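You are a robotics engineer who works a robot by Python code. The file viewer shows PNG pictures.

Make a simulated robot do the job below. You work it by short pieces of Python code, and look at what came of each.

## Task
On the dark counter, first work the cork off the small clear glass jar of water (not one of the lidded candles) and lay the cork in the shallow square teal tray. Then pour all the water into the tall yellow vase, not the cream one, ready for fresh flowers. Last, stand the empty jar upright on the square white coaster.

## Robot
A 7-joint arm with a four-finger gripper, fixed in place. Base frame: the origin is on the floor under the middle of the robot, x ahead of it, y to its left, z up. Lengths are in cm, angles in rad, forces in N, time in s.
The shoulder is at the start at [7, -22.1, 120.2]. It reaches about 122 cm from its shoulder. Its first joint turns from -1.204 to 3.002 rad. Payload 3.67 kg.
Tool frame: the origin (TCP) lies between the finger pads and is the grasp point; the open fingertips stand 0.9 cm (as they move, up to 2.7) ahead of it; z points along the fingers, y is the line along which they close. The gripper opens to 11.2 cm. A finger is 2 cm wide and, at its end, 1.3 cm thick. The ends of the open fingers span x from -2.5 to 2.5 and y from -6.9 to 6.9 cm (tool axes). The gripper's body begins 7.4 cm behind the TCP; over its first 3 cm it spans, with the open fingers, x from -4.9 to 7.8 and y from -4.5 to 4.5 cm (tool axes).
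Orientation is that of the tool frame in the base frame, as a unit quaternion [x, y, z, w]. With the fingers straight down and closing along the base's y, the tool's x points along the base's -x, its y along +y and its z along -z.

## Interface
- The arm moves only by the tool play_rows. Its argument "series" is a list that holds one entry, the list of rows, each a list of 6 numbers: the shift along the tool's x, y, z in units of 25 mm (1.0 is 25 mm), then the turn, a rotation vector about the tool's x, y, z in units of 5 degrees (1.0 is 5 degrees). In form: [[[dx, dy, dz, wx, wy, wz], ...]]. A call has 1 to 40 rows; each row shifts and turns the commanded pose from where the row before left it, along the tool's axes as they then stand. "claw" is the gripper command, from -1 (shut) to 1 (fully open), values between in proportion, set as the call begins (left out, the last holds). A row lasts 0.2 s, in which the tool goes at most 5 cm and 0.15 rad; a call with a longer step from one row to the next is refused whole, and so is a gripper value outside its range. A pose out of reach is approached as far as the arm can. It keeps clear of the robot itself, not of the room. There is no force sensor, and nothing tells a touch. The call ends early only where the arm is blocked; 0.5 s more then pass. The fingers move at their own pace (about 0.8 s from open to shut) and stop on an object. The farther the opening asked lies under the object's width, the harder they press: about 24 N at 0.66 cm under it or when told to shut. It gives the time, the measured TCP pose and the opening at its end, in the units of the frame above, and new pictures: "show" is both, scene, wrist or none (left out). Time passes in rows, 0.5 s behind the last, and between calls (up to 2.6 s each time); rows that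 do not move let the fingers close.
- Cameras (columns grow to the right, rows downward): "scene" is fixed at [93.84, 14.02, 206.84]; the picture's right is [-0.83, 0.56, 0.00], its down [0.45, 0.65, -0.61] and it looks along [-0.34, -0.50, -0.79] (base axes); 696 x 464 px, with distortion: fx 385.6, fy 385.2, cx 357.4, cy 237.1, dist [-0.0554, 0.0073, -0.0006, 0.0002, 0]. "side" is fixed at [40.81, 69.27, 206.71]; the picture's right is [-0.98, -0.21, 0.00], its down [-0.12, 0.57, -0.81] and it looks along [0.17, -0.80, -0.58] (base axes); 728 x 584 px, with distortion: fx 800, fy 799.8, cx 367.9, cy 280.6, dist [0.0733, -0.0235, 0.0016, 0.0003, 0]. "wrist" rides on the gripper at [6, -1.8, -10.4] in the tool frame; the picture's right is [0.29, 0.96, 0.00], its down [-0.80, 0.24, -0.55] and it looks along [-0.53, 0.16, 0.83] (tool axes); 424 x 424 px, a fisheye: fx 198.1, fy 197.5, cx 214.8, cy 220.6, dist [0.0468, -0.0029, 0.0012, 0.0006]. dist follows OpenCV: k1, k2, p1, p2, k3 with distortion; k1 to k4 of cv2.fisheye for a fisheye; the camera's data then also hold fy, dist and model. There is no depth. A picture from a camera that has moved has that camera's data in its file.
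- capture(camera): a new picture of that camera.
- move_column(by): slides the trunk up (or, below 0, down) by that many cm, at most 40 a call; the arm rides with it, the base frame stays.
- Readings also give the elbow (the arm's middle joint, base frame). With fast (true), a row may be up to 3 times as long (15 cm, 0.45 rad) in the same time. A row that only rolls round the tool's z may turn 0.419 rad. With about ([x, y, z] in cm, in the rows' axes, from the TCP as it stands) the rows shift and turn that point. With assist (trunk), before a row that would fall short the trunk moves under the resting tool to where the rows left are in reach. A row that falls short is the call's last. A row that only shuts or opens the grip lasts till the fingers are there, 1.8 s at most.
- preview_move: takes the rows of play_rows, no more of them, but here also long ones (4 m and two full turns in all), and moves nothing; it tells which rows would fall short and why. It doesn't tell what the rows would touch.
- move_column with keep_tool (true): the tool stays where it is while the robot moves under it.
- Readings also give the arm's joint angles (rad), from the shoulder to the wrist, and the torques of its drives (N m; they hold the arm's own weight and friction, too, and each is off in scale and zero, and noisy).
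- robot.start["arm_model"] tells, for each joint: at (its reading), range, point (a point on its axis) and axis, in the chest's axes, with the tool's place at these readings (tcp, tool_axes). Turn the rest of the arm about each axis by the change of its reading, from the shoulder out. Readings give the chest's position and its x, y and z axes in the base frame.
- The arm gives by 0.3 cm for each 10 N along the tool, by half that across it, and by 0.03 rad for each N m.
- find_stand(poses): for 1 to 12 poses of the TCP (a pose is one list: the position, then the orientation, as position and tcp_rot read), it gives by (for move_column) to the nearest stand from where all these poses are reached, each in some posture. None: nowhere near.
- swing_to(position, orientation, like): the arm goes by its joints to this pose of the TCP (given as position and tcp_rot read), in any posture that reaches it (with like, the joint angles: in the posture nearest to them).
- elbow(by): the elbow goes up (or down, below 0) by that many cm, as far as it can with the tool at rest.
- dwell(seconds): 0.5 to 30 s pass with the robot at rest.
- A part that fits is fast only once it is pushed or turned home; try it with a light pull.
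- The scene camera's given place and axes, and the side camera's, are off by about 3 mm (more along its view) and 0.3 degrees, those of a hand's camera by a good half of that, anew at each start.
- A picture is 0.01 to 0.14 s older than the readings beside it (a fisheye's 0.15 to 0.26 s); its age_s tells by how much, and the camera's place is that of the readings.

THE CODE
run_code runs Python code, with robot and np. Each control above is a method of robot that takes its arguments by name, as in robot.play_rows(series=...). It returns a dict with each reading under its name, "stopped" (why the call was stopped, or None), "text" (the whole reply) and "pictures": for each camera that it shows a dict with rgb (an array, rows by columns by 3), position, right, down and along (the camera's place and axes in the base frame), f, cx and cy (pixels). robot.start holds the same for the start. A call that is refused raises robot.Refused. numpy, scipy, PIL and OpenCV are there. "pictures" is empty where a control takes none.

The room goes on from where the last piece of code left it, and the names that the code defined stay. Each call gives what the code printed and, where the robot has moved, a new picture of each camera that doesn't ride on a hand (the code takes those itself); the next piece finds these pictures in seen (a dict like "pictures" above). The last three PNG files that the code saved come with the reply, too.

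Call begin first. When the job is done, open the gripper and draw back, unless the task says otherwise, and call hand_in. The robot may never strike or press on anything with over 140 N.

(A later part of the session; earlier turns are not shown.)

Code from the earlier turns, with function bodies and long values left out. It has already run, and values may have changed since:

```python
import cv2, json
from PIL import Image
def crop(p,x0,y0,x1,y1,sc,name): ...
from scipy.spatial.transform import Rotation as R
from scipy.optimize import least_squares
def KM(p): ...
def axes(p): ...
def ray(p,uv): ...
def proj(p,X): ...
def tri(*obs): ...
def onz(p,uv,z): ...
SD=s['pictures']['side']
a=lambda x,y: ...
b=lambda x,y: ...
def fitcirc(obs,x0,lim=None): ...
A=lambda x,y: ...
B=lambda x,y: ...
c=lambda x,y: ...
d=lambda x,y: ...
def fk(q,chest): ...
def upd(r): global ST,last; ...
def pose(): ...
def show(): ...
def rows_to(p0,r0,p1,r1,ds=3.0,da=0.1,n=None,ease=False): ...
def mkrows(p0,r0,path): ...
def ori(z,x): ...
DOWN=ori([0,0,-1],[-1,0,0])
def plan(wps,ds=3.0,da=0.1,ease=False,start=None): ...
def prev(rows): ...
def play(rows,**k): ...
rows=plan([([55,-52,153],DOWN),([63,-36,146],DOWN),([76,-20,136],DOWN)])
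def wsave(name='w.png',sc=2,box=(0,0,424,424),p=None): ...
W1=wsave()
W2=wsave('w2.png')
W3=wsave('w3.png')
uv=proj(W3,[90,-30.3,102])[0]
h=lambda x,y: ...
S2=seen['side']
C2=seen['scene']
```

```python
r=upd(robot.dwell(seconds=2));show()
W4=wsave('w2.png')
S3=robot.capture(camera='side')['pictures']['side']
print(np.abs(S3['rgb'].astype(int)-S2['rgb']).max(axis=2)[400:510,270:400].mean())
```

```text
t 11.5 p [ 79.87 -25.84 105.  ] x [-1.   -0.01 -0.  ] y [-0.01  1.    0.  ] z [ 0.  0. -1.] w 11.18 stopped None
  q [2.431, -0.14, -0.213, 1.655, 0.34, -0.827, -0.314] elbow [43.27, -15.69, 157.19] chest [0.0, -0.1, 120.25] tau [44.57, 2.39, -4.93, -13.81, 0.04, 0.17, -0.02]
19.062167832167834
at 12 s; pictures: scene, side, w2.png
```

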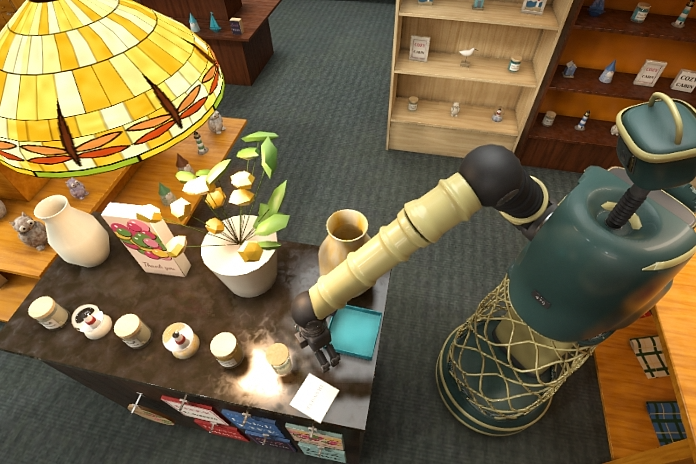

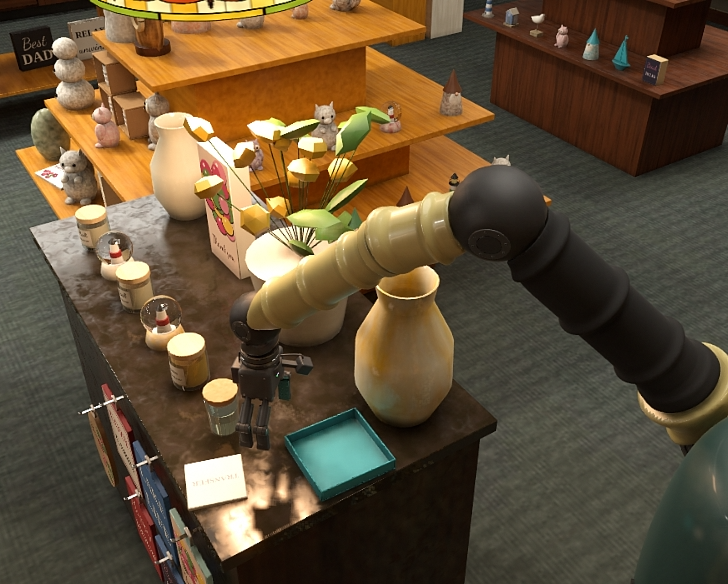

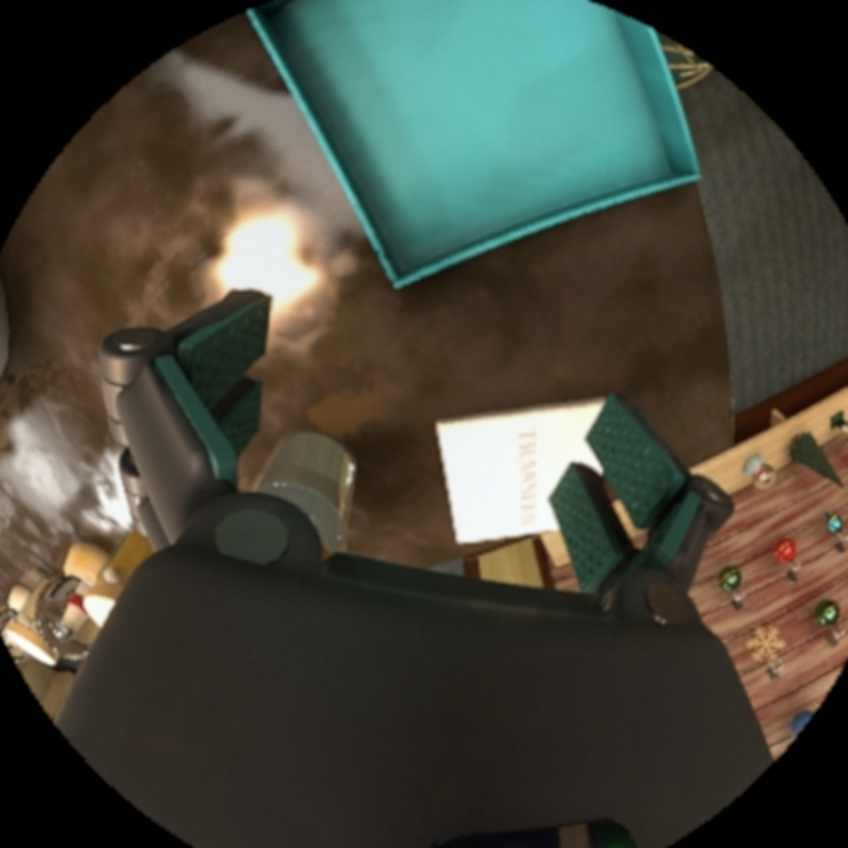

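```python
r=upd(robot.dwell(seconds=1))
W5=wsave('w2.png')
S4=robot.capture(camera='side')['pictures']['side']
print(np.abs(S4['rgb'].astype(int)-S3['rgb']).max(axis=2)[400:510,270:400].mean())
print([onz(W4,h(*u),97.9)[:2] for u in [(248,10),(700,179),(397,288)]])
crop(S4,140,240,500,570,3,'b.png')
```

```text
1.2734265734265735
[array([ 67.1 , -37.42]), array([ 67.86, -16.72]), array([ 77.81, -27.9 ])]
at 13 s; pictures: scene, side, w2.png, b.png
```

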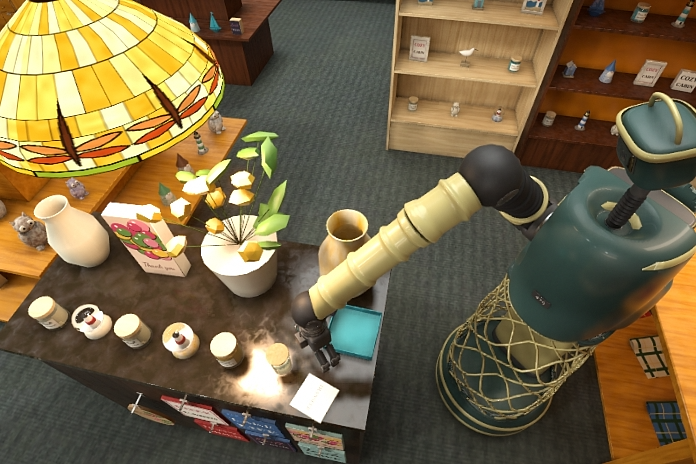

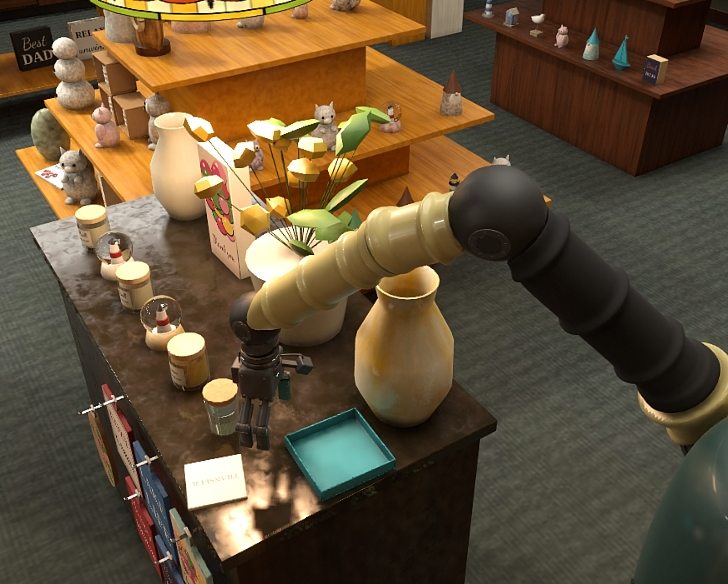

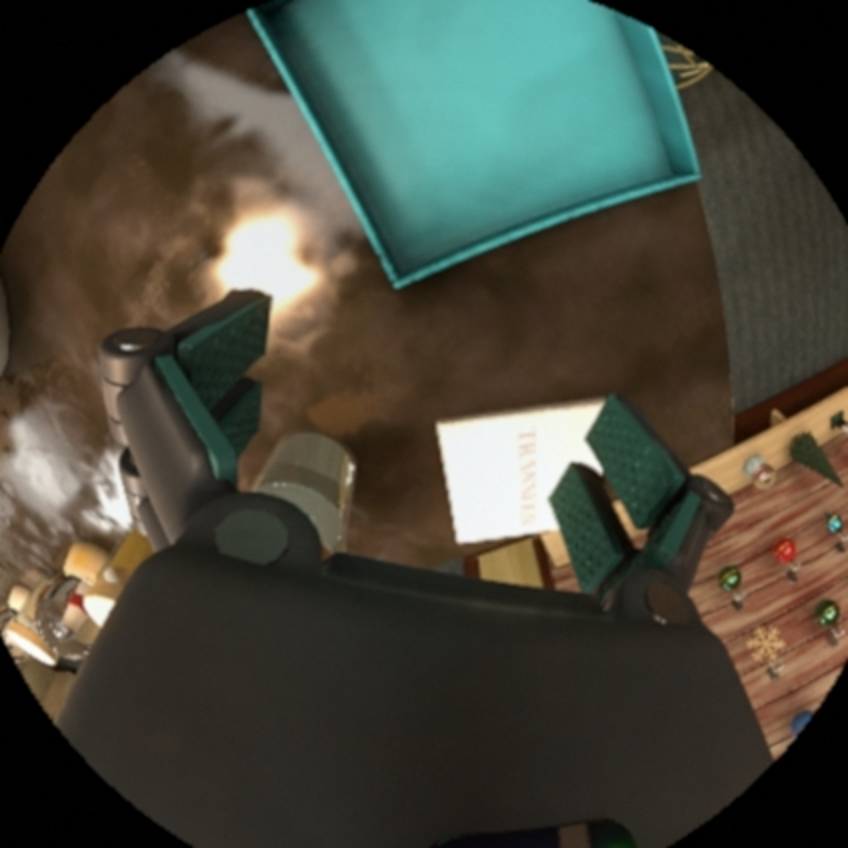

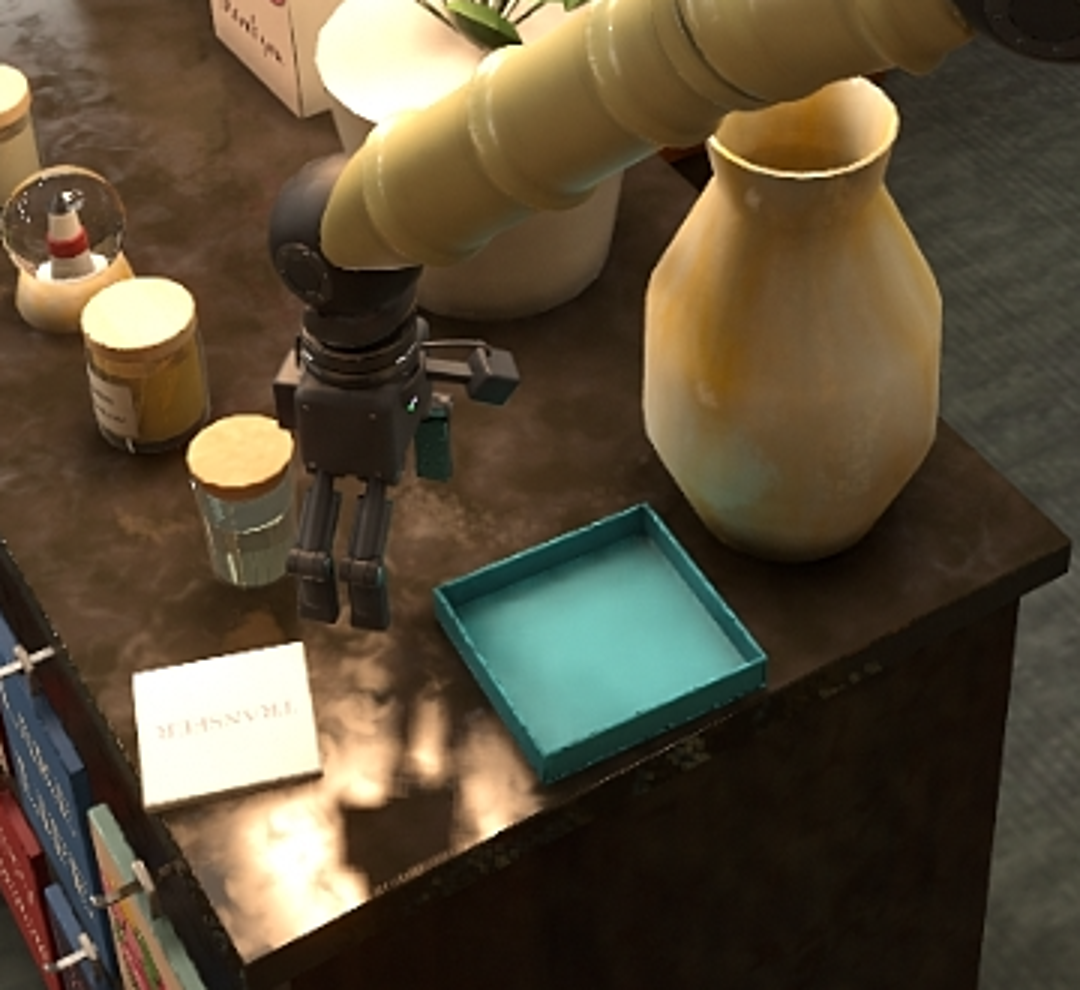

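```python
def tilt(deg,yaw=0):
    t=np.radians(deg)
    return R.from_euler('z',yaw,degrees=True)*ori([np.sin(t),0,-np.cos(t)],[-np.cos(t),0,-np.sin(t)])
rows=plan([([81,-29.5,106],tilt(28)),([85,-30,103.5],tilt(28))],ds=1.5)
prev(rows)
r=play(rows+[[0]*6]*2)
W6=wsave('w2.png')
uv=proj(W6,[90,-30.3,102])[0];print(uv)
crop(W6,int(uv[0])-75,int(uv[1])-75,int(uv[0])+75,int(uv[1])+75,6,'w4.png')
```

```text
9 rows: every row is in reach
t 14.9 p [ 85.02 -29.83 103.61] x [-0.88  0.01 -0.47] y [0.01 1.   0.  ] z [ 0.47 -0.   -0.88] w 11.18 stopped None
  q [2.468, 0.052, -0.106, 1.796, 0.391, -0.202, -0.469] elbow [42.23, -25.01, 158.41] chest [-0.01, -0.1, 120.25] tau [43.35, -2.25, -0.54, -13.53, 0.14, 0.95, -0.05]
[198.93 222.44]
at 15 s; pictures: scene, side, w2.png, w4.png
```

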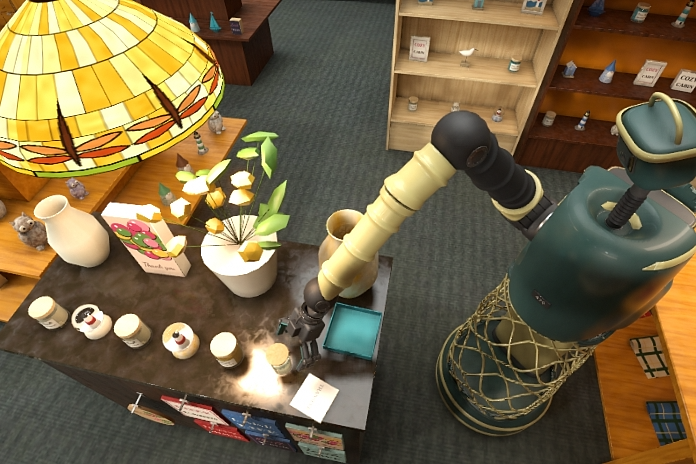

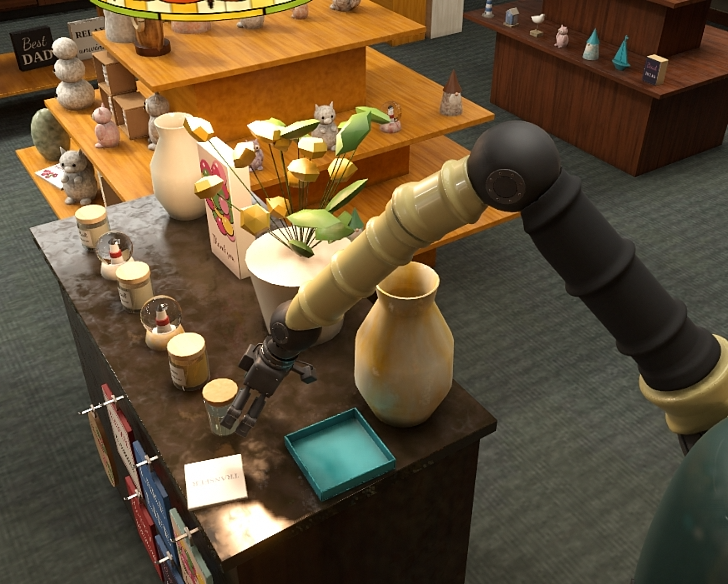

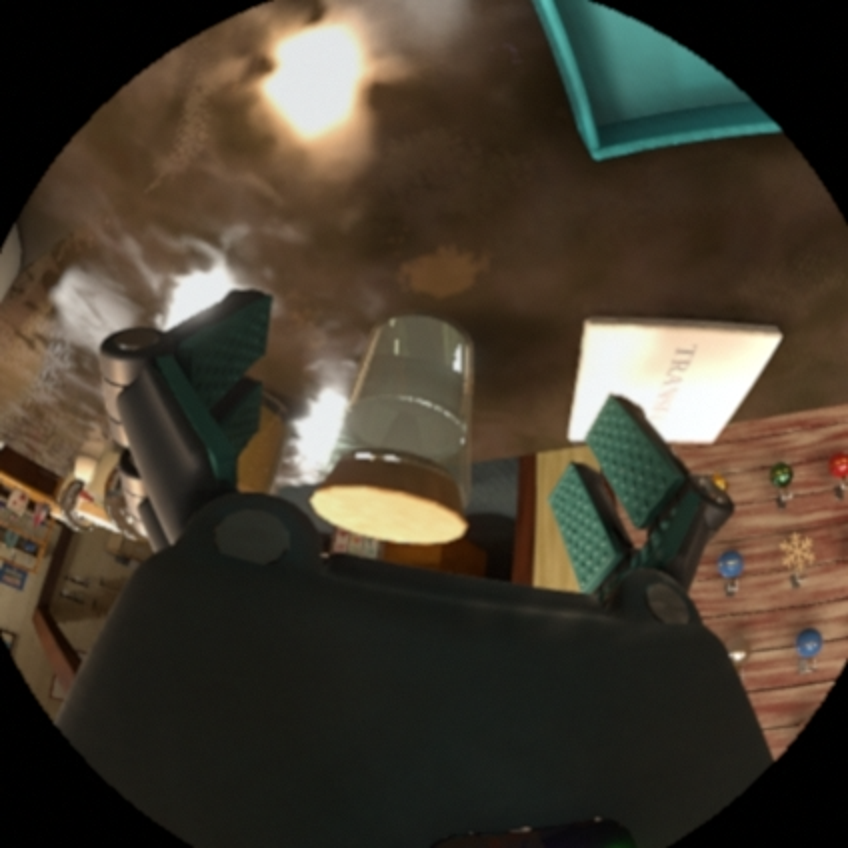

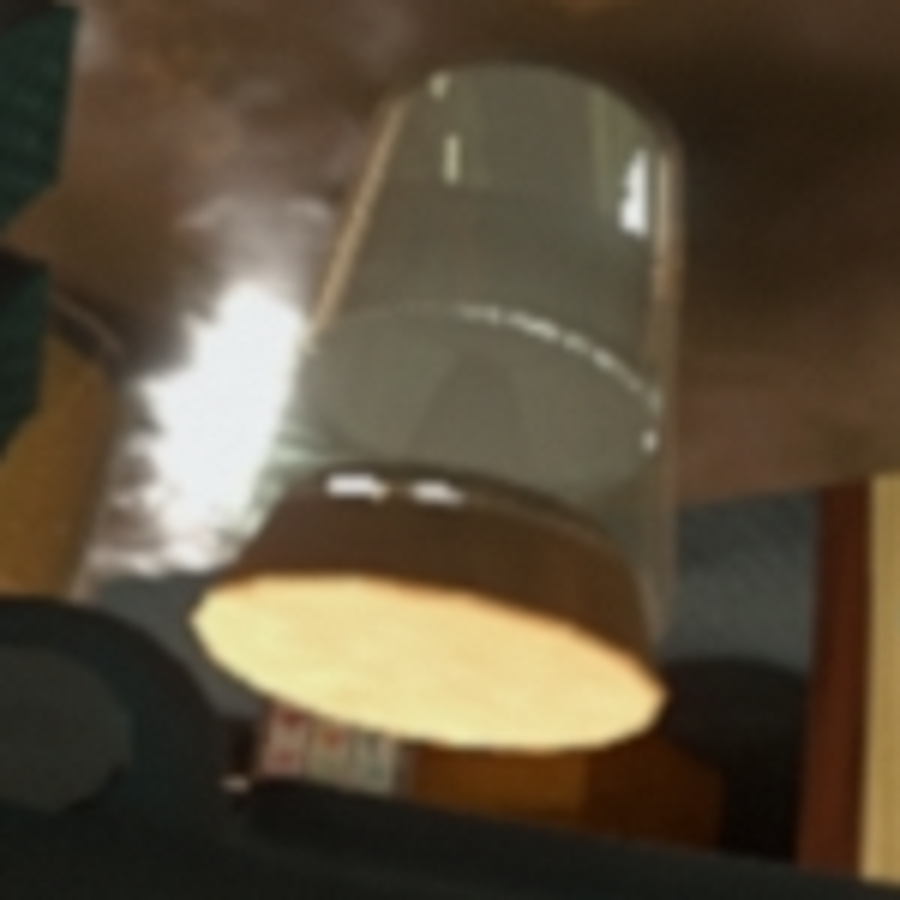

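```python
def blob(p,uv,thr,rad=60):
    g=p['rgb'].astype(np.float32);sc=6
    x0,y0=int(uv[0])-rad,int(uv[1])-rad
    sub=cv2.resize(g[y0:y0+2*rad,x0:x0+2*rad],None,fx=sc,fy=sc,interpolation=cv2.INTER_CUBIC)
    m=((sub[...,0]>thr)&(sub[...,0]-sub[...,2]>35)).astype(np.uint8)
    n,l=cv2.connectedComponents(m);m=(l==l[rad*sc,rad*sc]).astype(np.uint8)
    c=max(cv2.findContours(m,cv2.RETR_EXTERNAL,cv2.CHAIN_APPROX_NONE)[0],key=len)[:,0]
    c=c[::max(1,len(c)//30)]
    return (c+.5)/sc-.5+[x0,y0]
obs=[]
for W,t in ((W1,160),(W2,160),(W6,170),(SD,170)):
    uv=proj(W,[90,-30.3,105])[0];obs.append((W,blob(W,uv,t)))
print(fitcirc(obs[:3],[90,-30.3,105,3.1]));print(fitcirc(obs[1:3],[90,-30.3,105,3.1]));print(fitcirc(obs,[90,-30.3,105,3.1]))
def circ(c,r,n=90):
    th=np.linspace(0,2*np.pi,n);return np.c_[c[0]+r*np.cos(th),c[1]+r*np.sin(th),0*th+c[2]]
def overlay(p,curves,box,sc,name,gam=1.0,rot=0):
    im=np.array(Image.fromarray(p['rgb']).crop(box).resize((int((box[2]-box[0])*sc),int((box[3]-box[1])*sc)),Image.BICUBIC))
    im=(255*(im/255.)**gam).astype(np.uint8)
    cols=[(255,0,0),(0,255,0),(0,128,255),(255,0,255),(0,255,255),(255,255,0)]
    for i,C in enumerate(curves):
        for u in (proj(p,C)-box[:2]+.5)*sc: cv2.circle(im,(int(u[0]),int(u[1])),1,cols[i%6],-1)
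    Image.fromarray(im).rotate(rot).save(name)
ck=fitcirc(obs[1:3],[90,-30.3,105,3.1])[0]
cx,cy=ck[:2]
overlay(W6,[circ(ck,ck[3]),circ([cx,cy,ck[2]-1.3],3.0),circ([cx,cy,95.6],3.0),circ([cx,cy,100.3],2.75)],(130,145,260,285),7,'w4.png',0.7,180)
```

```text
(array([ 88.18, -31.51, 106.16,   3.77]), np.float64(28.748355209117648))
(array([ 87.52, -31.73, 106.35,   3.62]), np.float64(24.715091829574142))
(array([ 88.41, -31.25, 106.04,   3.79]), np.float64(31.650523045360643))
at 15 s; pictures: w4.png
```

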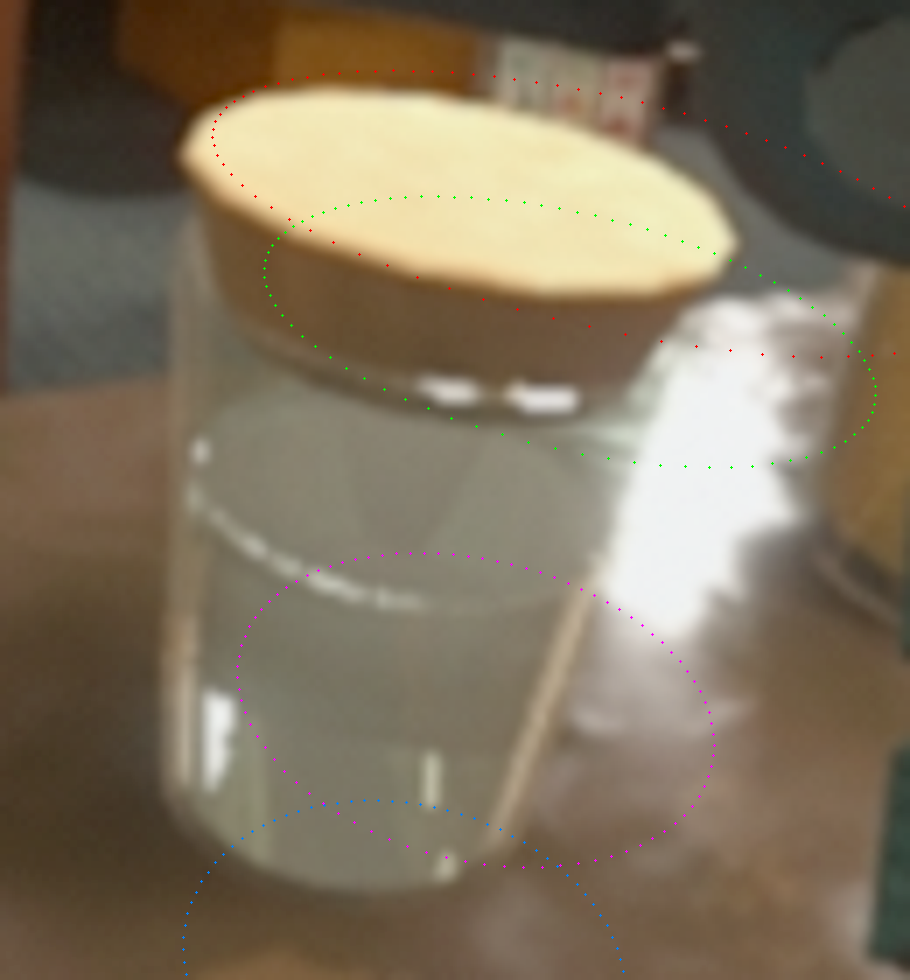

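```python
def blob(p,uv,thr,rad=60,rb=70):
    g=p['rgb'].astype(np.float32);sc=6
    x0,y0=int(uv[0])-rad,int(uv[1])-rad
    sub=cv2.resize(g[y0:y0+2*rad,x0:x0+2*rad],None,fx=sc,fy=sc,interpolation=cv2.INTER_CUBIC)
    m=((sub[...,0]>thr)&(sub[...,0]-sub[...,2]>rb)).astype(np.uint8)
    m=cv2.morphologyEx(m,cv2.MORPH_OPEN,cv2.getStructuringElement(cv2.MORPH_ELLIPSE,(21,21)))
    n,l=cv2.connectedComponents(m);m=(l==l[rad*sc,rad*sc]).astype(np.uint8)
    c=max(cv2.findContours(m,cv2.RETR_EXTERNAL,cv2.CHAIN_APPROX_NONE)[0],key=len)[:,0]
    c=c[::max(1,len(c)//30)]
    return (c+.5)/sc-.5+[x0,y0]
obs=[]
for W,t in ((W1,150),(W2,150),(W6,170),(SD,170)):
    uv=proj(W,[90,-30.3,105])[0];obs.append((W,blob(W,uv,t)));print(np.ptp(obs[-1][1],axis=0))
print(fitcirc(obs[:3],[90,-30.3,105,3.1]));print(fitcirc(obs[1:3],[90,-30.3,105,3.1]));print(fitcirc(obs,[90,-30.3,105,3.1]))
ck=fitcirc(obs[1:3],[90,-30.3,105,3.1])[0]
cx,cy=ck[:2]
overlay(W6,[circ(ck,ck[3]),circ([cx,cy,ck[2]-1.3],3.0),circ([cx,cy,95.6],3.0),circ([cx,cy,100.3],2.75)],(130,145,260,285),7,'w4.png',0.7,180)
```

```text
[27.33 25.5 ]
[74.17 82.83]
[73.  28.5]
[34.67 24.  ]
(array([ 88.44, -31.57, 106.01,   3.62]), np.float64(31.793866653053783))
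(array([ 88.1 , -31.87, 106.13,   3.6 ]), np.float64(28.12095232645614))
(array([ 88.66, -31.27, 105.88,   3.62]), np.float64(35.05256124793195))
at 15 s; pictures: w4.png
```

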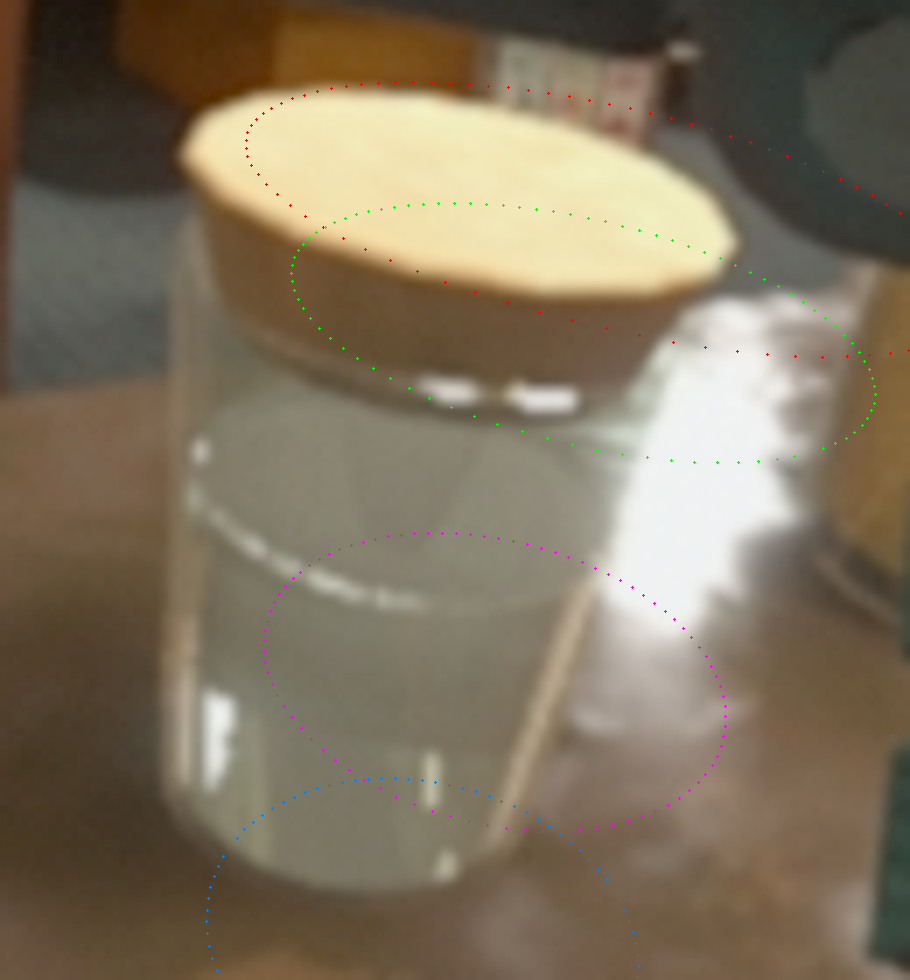

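```python
obs[1]=(W2,[h(*u) for u in [(267,341),(314,296),(364,345),(318,389),(281,309),(349,311),(351,377),(281,374)]])
e=lambda x,y:(130+(910-x)/7-.5,145+(980-y)/7-.5)
obs[2]=(W6,[e(*u) for u in [(180,155),(240,100),(350,88),(500,108),(640,158),(738,243),(680,288),(560,296),(400,270),(260,213)]])
print(fitcirc(obs[:3],[90,-30.3,105,3.1]));print(fitcirc(obs[1:3],[90,-30.3,105,3.1]));print(fitcirc(obs,[90,-30.3,105,3.1]))
ck=fitcirc(obs[1:3],[90,-30.3,105,3.1])[0]
cx,cy=ck[:2]
overlay(W6,[circ(ck,ck[3]),circ([cx,cy,ck[2]-1.3],3.0),circ([cx,cy,95.6],3.0),circ([cx,cy,100.3],2.75)],(130,145,260,285),7,'w4.png',0.7,180)
```

```text
(array([ 90.05, -30.16, 105.32,   3.18]), np.float64(1.8678354649551883))
(array([ 90.12, -30.23, 105.31,   3.19]), np.float64(1.2014280661775005))
(array([ 89.83, -30.18, 105.4 ,   3.14]), np.float64(2.4591211632004217))
at 15 s; pictures: w4.png
```

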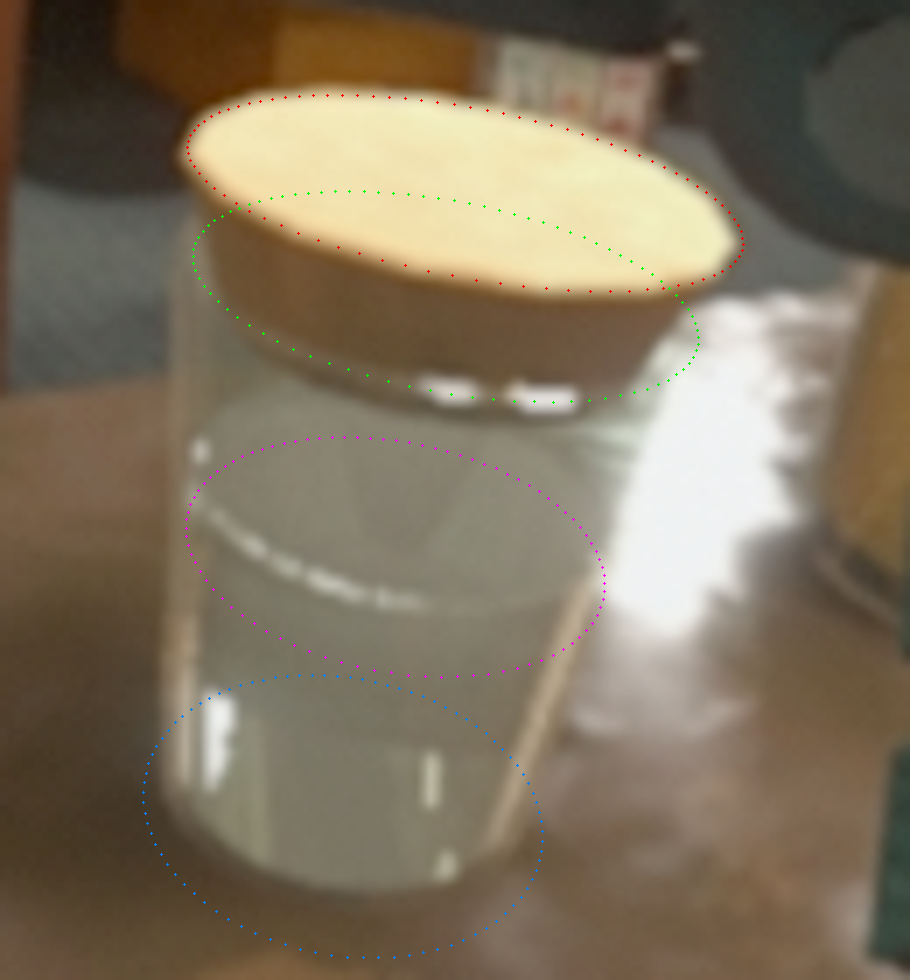

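```python
claw=lambda w:float(np.clip(2*w/11.2-1,-1,1))
Z=[[0.]*6]
rows=plan([([84,-30,111],tilt(20)),([90.1,-30.2,111.5],DOWN)],ds=1.5)
r=play(rows+Z*2)
W7=wsave('w1.png',4,(40,110,380,320))
r=play(Z*4,claw=claw(6.4))
W8=wsave('w2.png',4,(40,110,380,320))
def totool(X): 
    p,r=pose();return r.inv().apply(np.array(X)-p)
def fromtool(X):
    p,r=pose();return r.apply(np.array(X,float))+p
print(proj(W7,fromtool([[2.5,-5.6,.9],[2.5,5.6,.9],[.5,-5.6,.9],[.5,5.6,.9]])))
crop(robot.capture(camera='side')['pictures']['side'],170,290,290,450,6,'b.png')
```

```text
t 17.5 p [ 90.1  -30.41 111.34] x [-1.   -0.01 -0.  ] y [-0.01  1.    0.  ] z [ 0.  0. -1.] w 11.18 stopped None
  q [2.32, -0.082, -0.288, 1.285, 0.304, -1.082, -0.291] elbow [47.08, -18.78, 152.96] chest [-0.04, -0.1, 120.25] tau [50.19, -0.6, -4.67, -15.76, 0.17, 0.24, -0.05]
t 18.9 p [ 90.11 -30.4  111.34] x [-1.   -0.01 -0.  ] y [-0.01  1.    0.  ] z [ 0.  0. -1.] w 6.39 stopped None
  q [2.321, -0.082, -0.288, 1.286, 0.302, -1.08, -0.291] elbow [47.27, -18.82, 152.88] chest [0.01, -0.1, 120.24] tau [50.5, -0.03, -4.92, -16.09, 0.03, 0.22, -0.04]
[[134.73 144.96]
 [302.98 193.49]
 [131.1  174.88]
 [289.88 217.22]]
at 19 s; pictures: scene, side, w1.png, w2.png, b.png
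```

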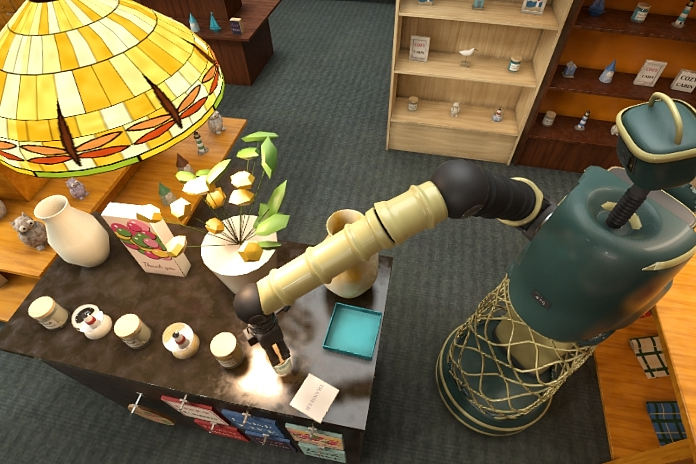

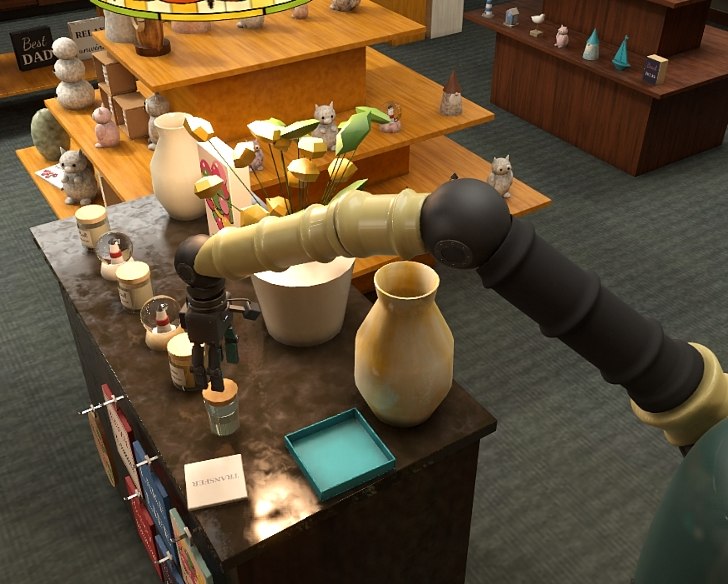

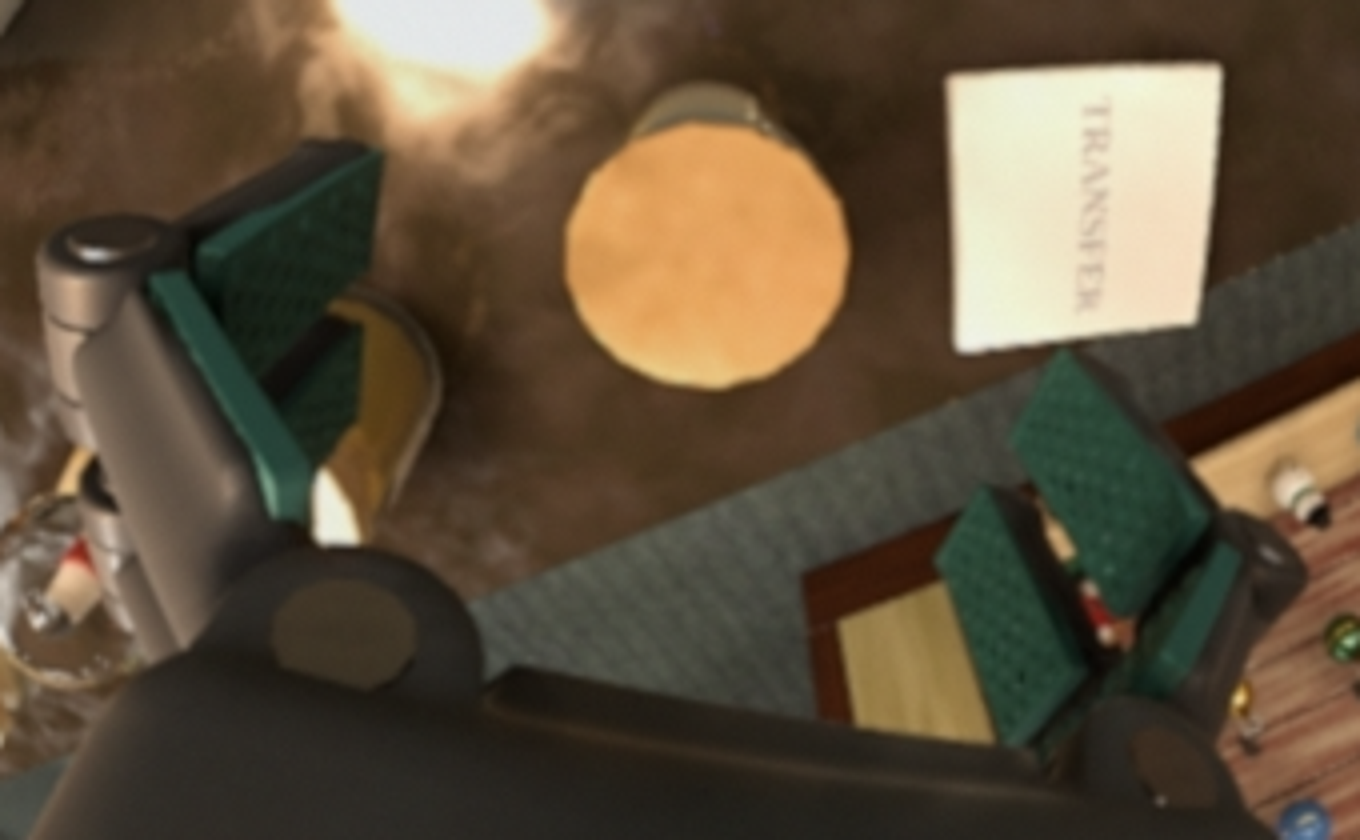

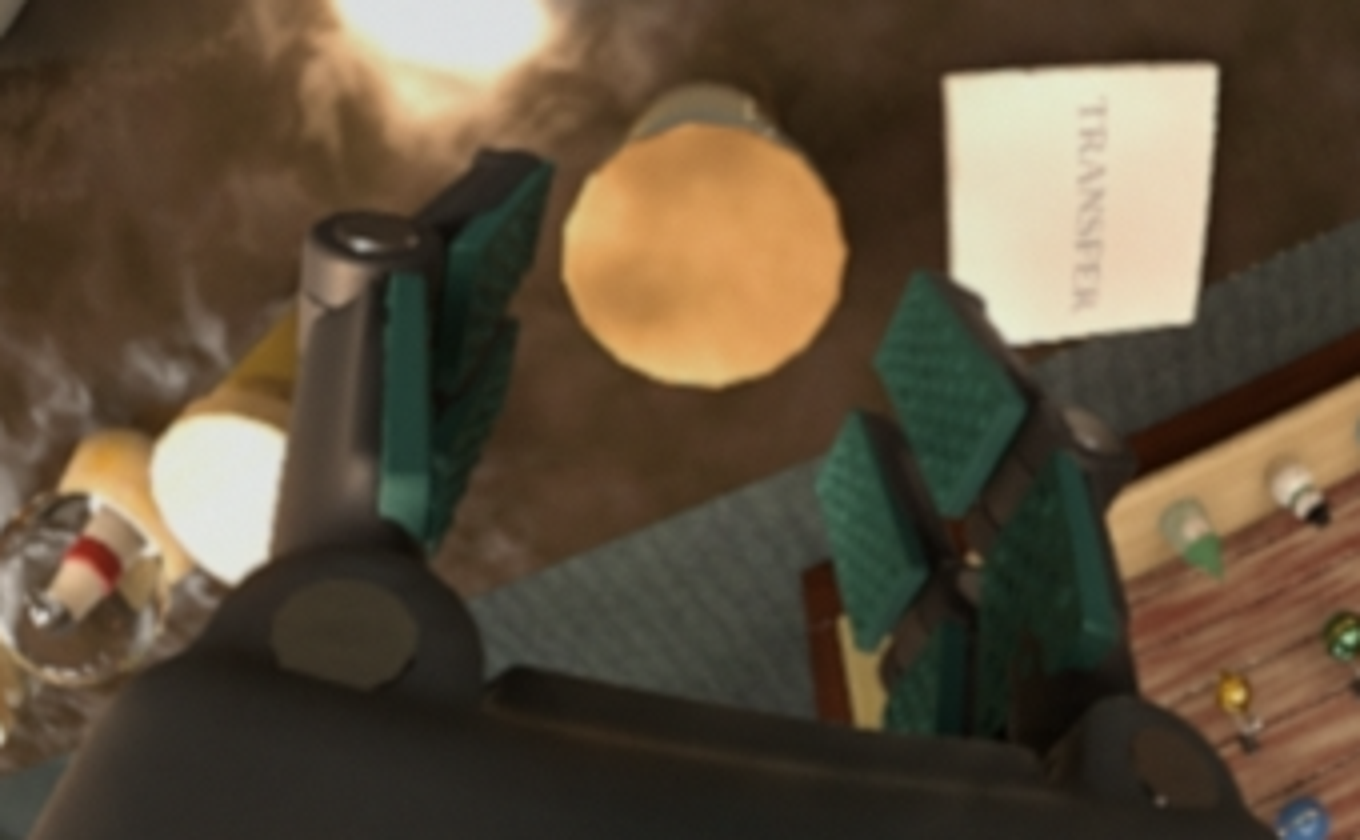

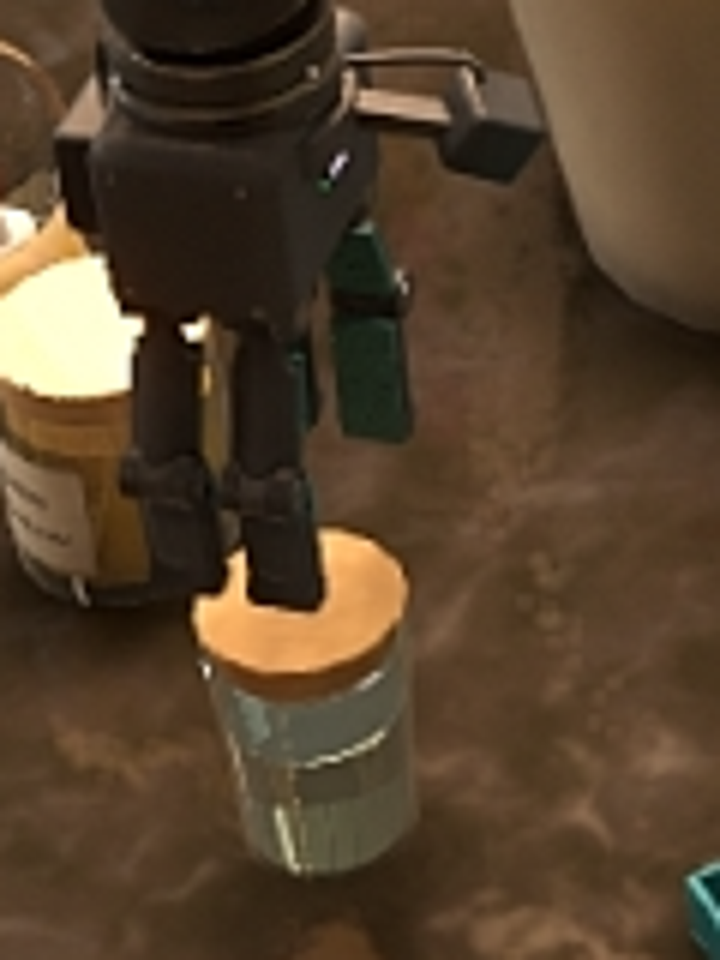

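```python
g=lambda x,y:(40+x/4-.5,110+y/4-.5)
def tipfit(W,pts,w):
    def f(x):
        r=[]
        for (X,sg),uv in pts: r+=list(proj(W,fromtool([X+x[1],sg*w/2+x[2],x[0]]))[0]-g(*uv))
        return r
    o=least_squares(f,[1.5,0,0]);return o.x,np.abs(o.fun).max()
print(tipfit(W7,[((2.5,-1),(384,150)),((.5,-1),(370,268)),((-.5,-1),(362,322)),((2.5,1),(1062,348)),((.5,1),(1010,440)),((-.5,1),(982,485)),((-2.5,1),(935,562))],11.18))
print(tipfit(W8,[((2.5,-1),(553,165)),((-.5,-1),(519,320)),((2.5,1),(918,271)),((.5,1),(874,362)),((-.5,1),(853,410)),((-2.5,1),(815,485))],6.39))
ob7=(W8,[g(*u) for u in [(562,255),(700,122),(848,252),(712,388),(600,165),(805,157),(810,345),(603,352)]])
print(fitcirc([ob7,obs[2]],ck),fitcirc([ob7,obs[2],obs[1]],ck))
```

```text
(array([ 0.7 , -0.04,  0.11]), np.float64(0.7473440894218015))
(array([ 2.23, -0.07,  0.12]), np.float64(1.0309731968264941))
(array([ 90.11, -30.16, 105.31,   3.21]), np.float64(0.8903464301347378)) (array([ 90.11, -30.2 , 105.32,   3.19]), np.float64(1.3689771257291146))
at 19 s; pictures: none, as the robot has not moved
```

```python
r=play(Z*3,claw=claw(8.0))
r=play(plan([([90.07,-30.28,106.6],DOWN)],ds=1.0,ease=True)+Z*2)
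W9=wsave('w1.png',4,(40,110,380,320))
def ssave(name='b.png',box=(170,320,290,450),sc=7,cam='side'):
    p=robot.capture(camera=cam)['pictures'][cam];crop(p,*box,sc,name);return p
S5=ssave()
```

```text
t 19.9 p [ 90.15 -30.44 111.29] x [-1.   -0.01 -0.  ] y [-0.01  1.    0.  ] z [ 0.  0. -1.] w 8.0 stopped None
  q [2.32, -0.08, -0.288, 1.285, 0.302, -1.082, -0.291] elbow [47.55, -18.76, 152.98] chest [0.01, -0.11, 120.24] tau [51.14, 0.06, -4.81, -15.98, 0.1, 0.15, 0.0]
t 22.0 p [ 90.04 -30.1  106.68] x [-1.  0.  0.] y [ 0.  1. -0.] z [-0. -0. -1.] w 8.0 stopped None
  q [2.276, -0.082, -0.279, 1.309, 0.305, -1.019, -0.283] elbow [48.48, -18.63, 151.33] chest [0.0, -0.11, 120.24] tau [51.58, 0.58, -4.75, -15.84, 0.01, 0.24, -0.04]
at 22 s; pictures: scene, side, w1.png, b.png
```

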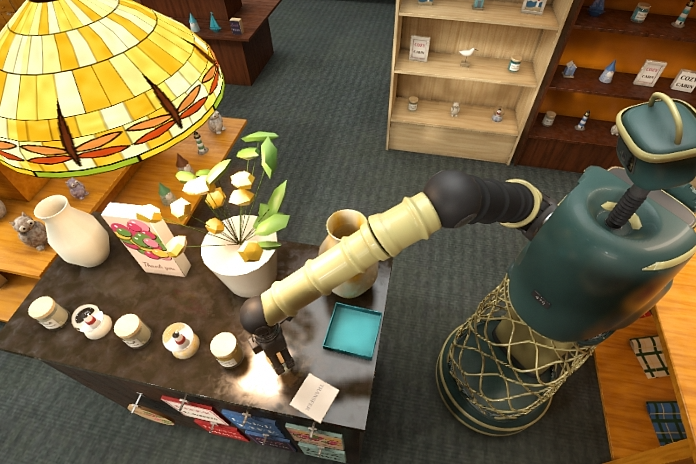

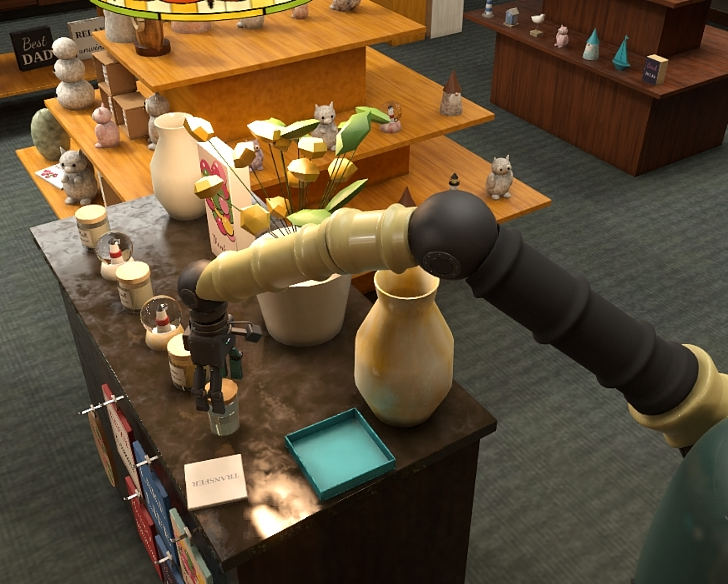

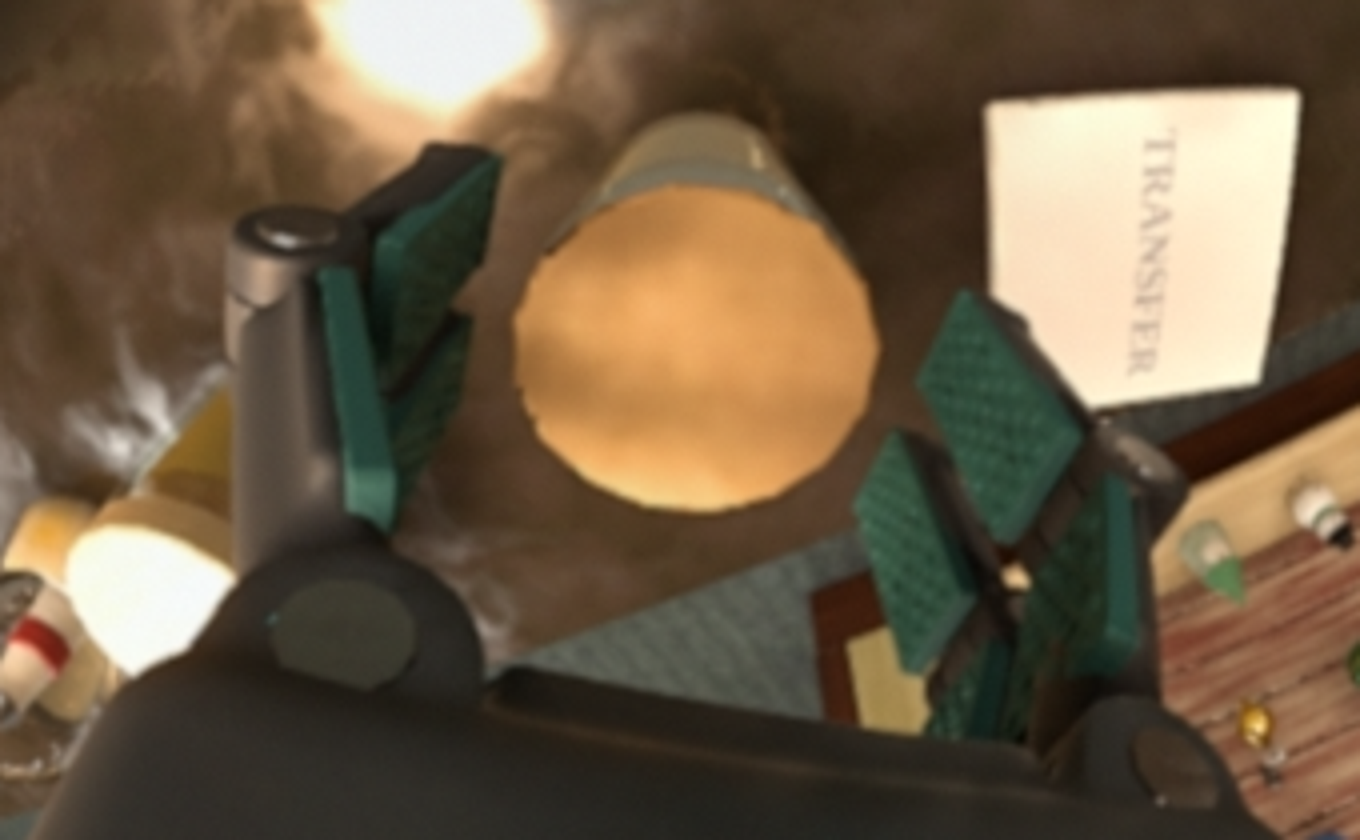

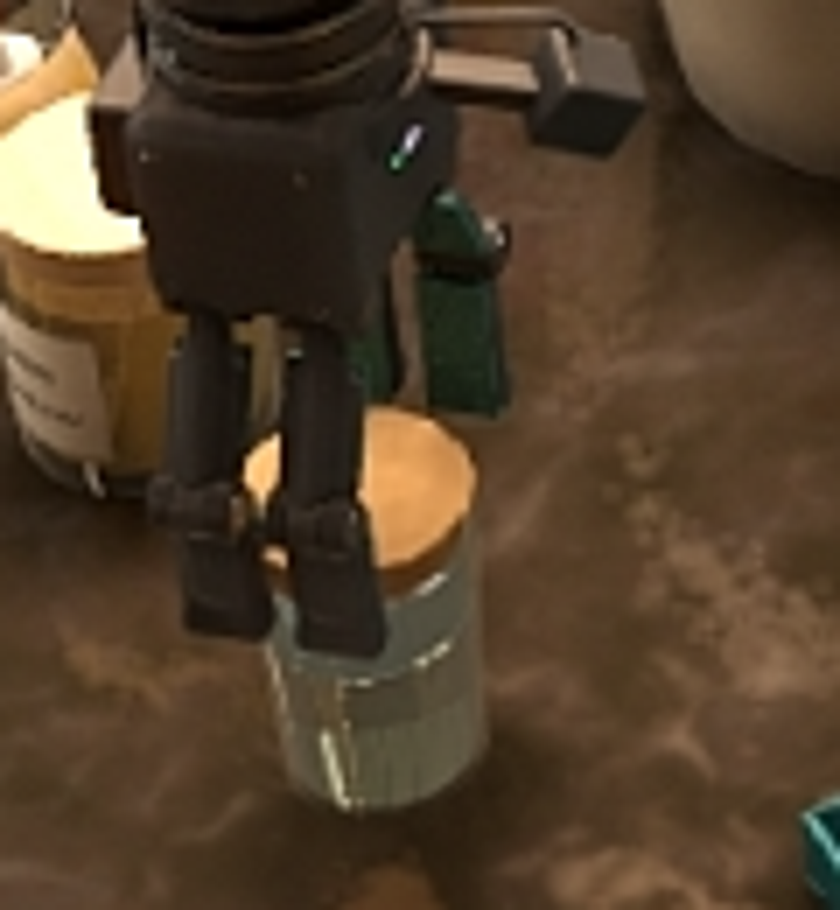

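```python
ob9=(W9,blob(W9,proj(W9,ck[:3])[0],135,60,75))
print(np.ptp(ob9[1],axis=0))
ob9=(W9,[g(*u) for u in [(514,340),(680,184),(880,348),(700,513),(560,238),(820,226),(830,464),(570,465)]])
c9=fitcirc([ob9,ob7,obs[2]],ck);print(c9,totool(c9[0][:3]))
print(np.mean([onz(W9,u,105.31) for u in ob9[1]],axis=0))
r=play([[0,-0.16/2.5,0.08/2.5,0,0,0]]+Z*2)
r=play(Z*3,claw=claw(6.7))
r=play(Z*4,claw=claw(5.85))
W10=wsave('w1.png',4,(40,110,380,320));S6=ssave()
```

```text
[90.83 81.67]
(array([ 90.16, -30.17, 105.28,   3.18]), np.float64(1.1825917531386028)) [-0.13 -0.06  1.4 ]
[ 90.   -30.29 105.31]
t 22.7 p [ 90.   -30.36 106.6 ] x [-1.  0.  0.] y [ 0.  1. -0.] z [-0. -0. -1.] w 8.0 stopped None
  q [2.274, -0.08, -0.279, 1.307, 0.304, -1.018, -0.284] elbow [49.01, -18.75, 151.1] chest [0.01, -0.11, 120.24] tau [51.52, 0.22, -4.97, -15.38, 0.03, 0.25, -0.01]
t 23.7 p [ 89.95 -30.34 106.63] x [-1.  0.  0.] y [ 0.  1. -0.] z [-0. -0. -1.] w 6.67 stopped None
  q [2.274, -0.08, -0.279, 1.309, 0.304, -1.018, -0.284] elbow [48.9, -18.95, 151.23] chest [0.01, -0.1, 120.24] tau [51.34, 0.47, -4.86, -15.84, 0.02, 0.12, -0.01]
t 25.1 p [ 89.98 -30.26 106.68] x [-1.  0. -0.] y [ 0.  1. -0.] z [-0. -0. -1.] w 6.13 stopped None
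  q [2.274, -0.079, -0.278, 1.307, 0.304, -1.019, -0.284] elbow [48.9, -18.95, 151.23] chest [-0.01, -0.09, 120.24] tau [50.2, 1.18, -5.27, -15.02, -0.12, 0.22, -0.02]
at 25 s; pictures: scene, side, w1.png, b.png
```

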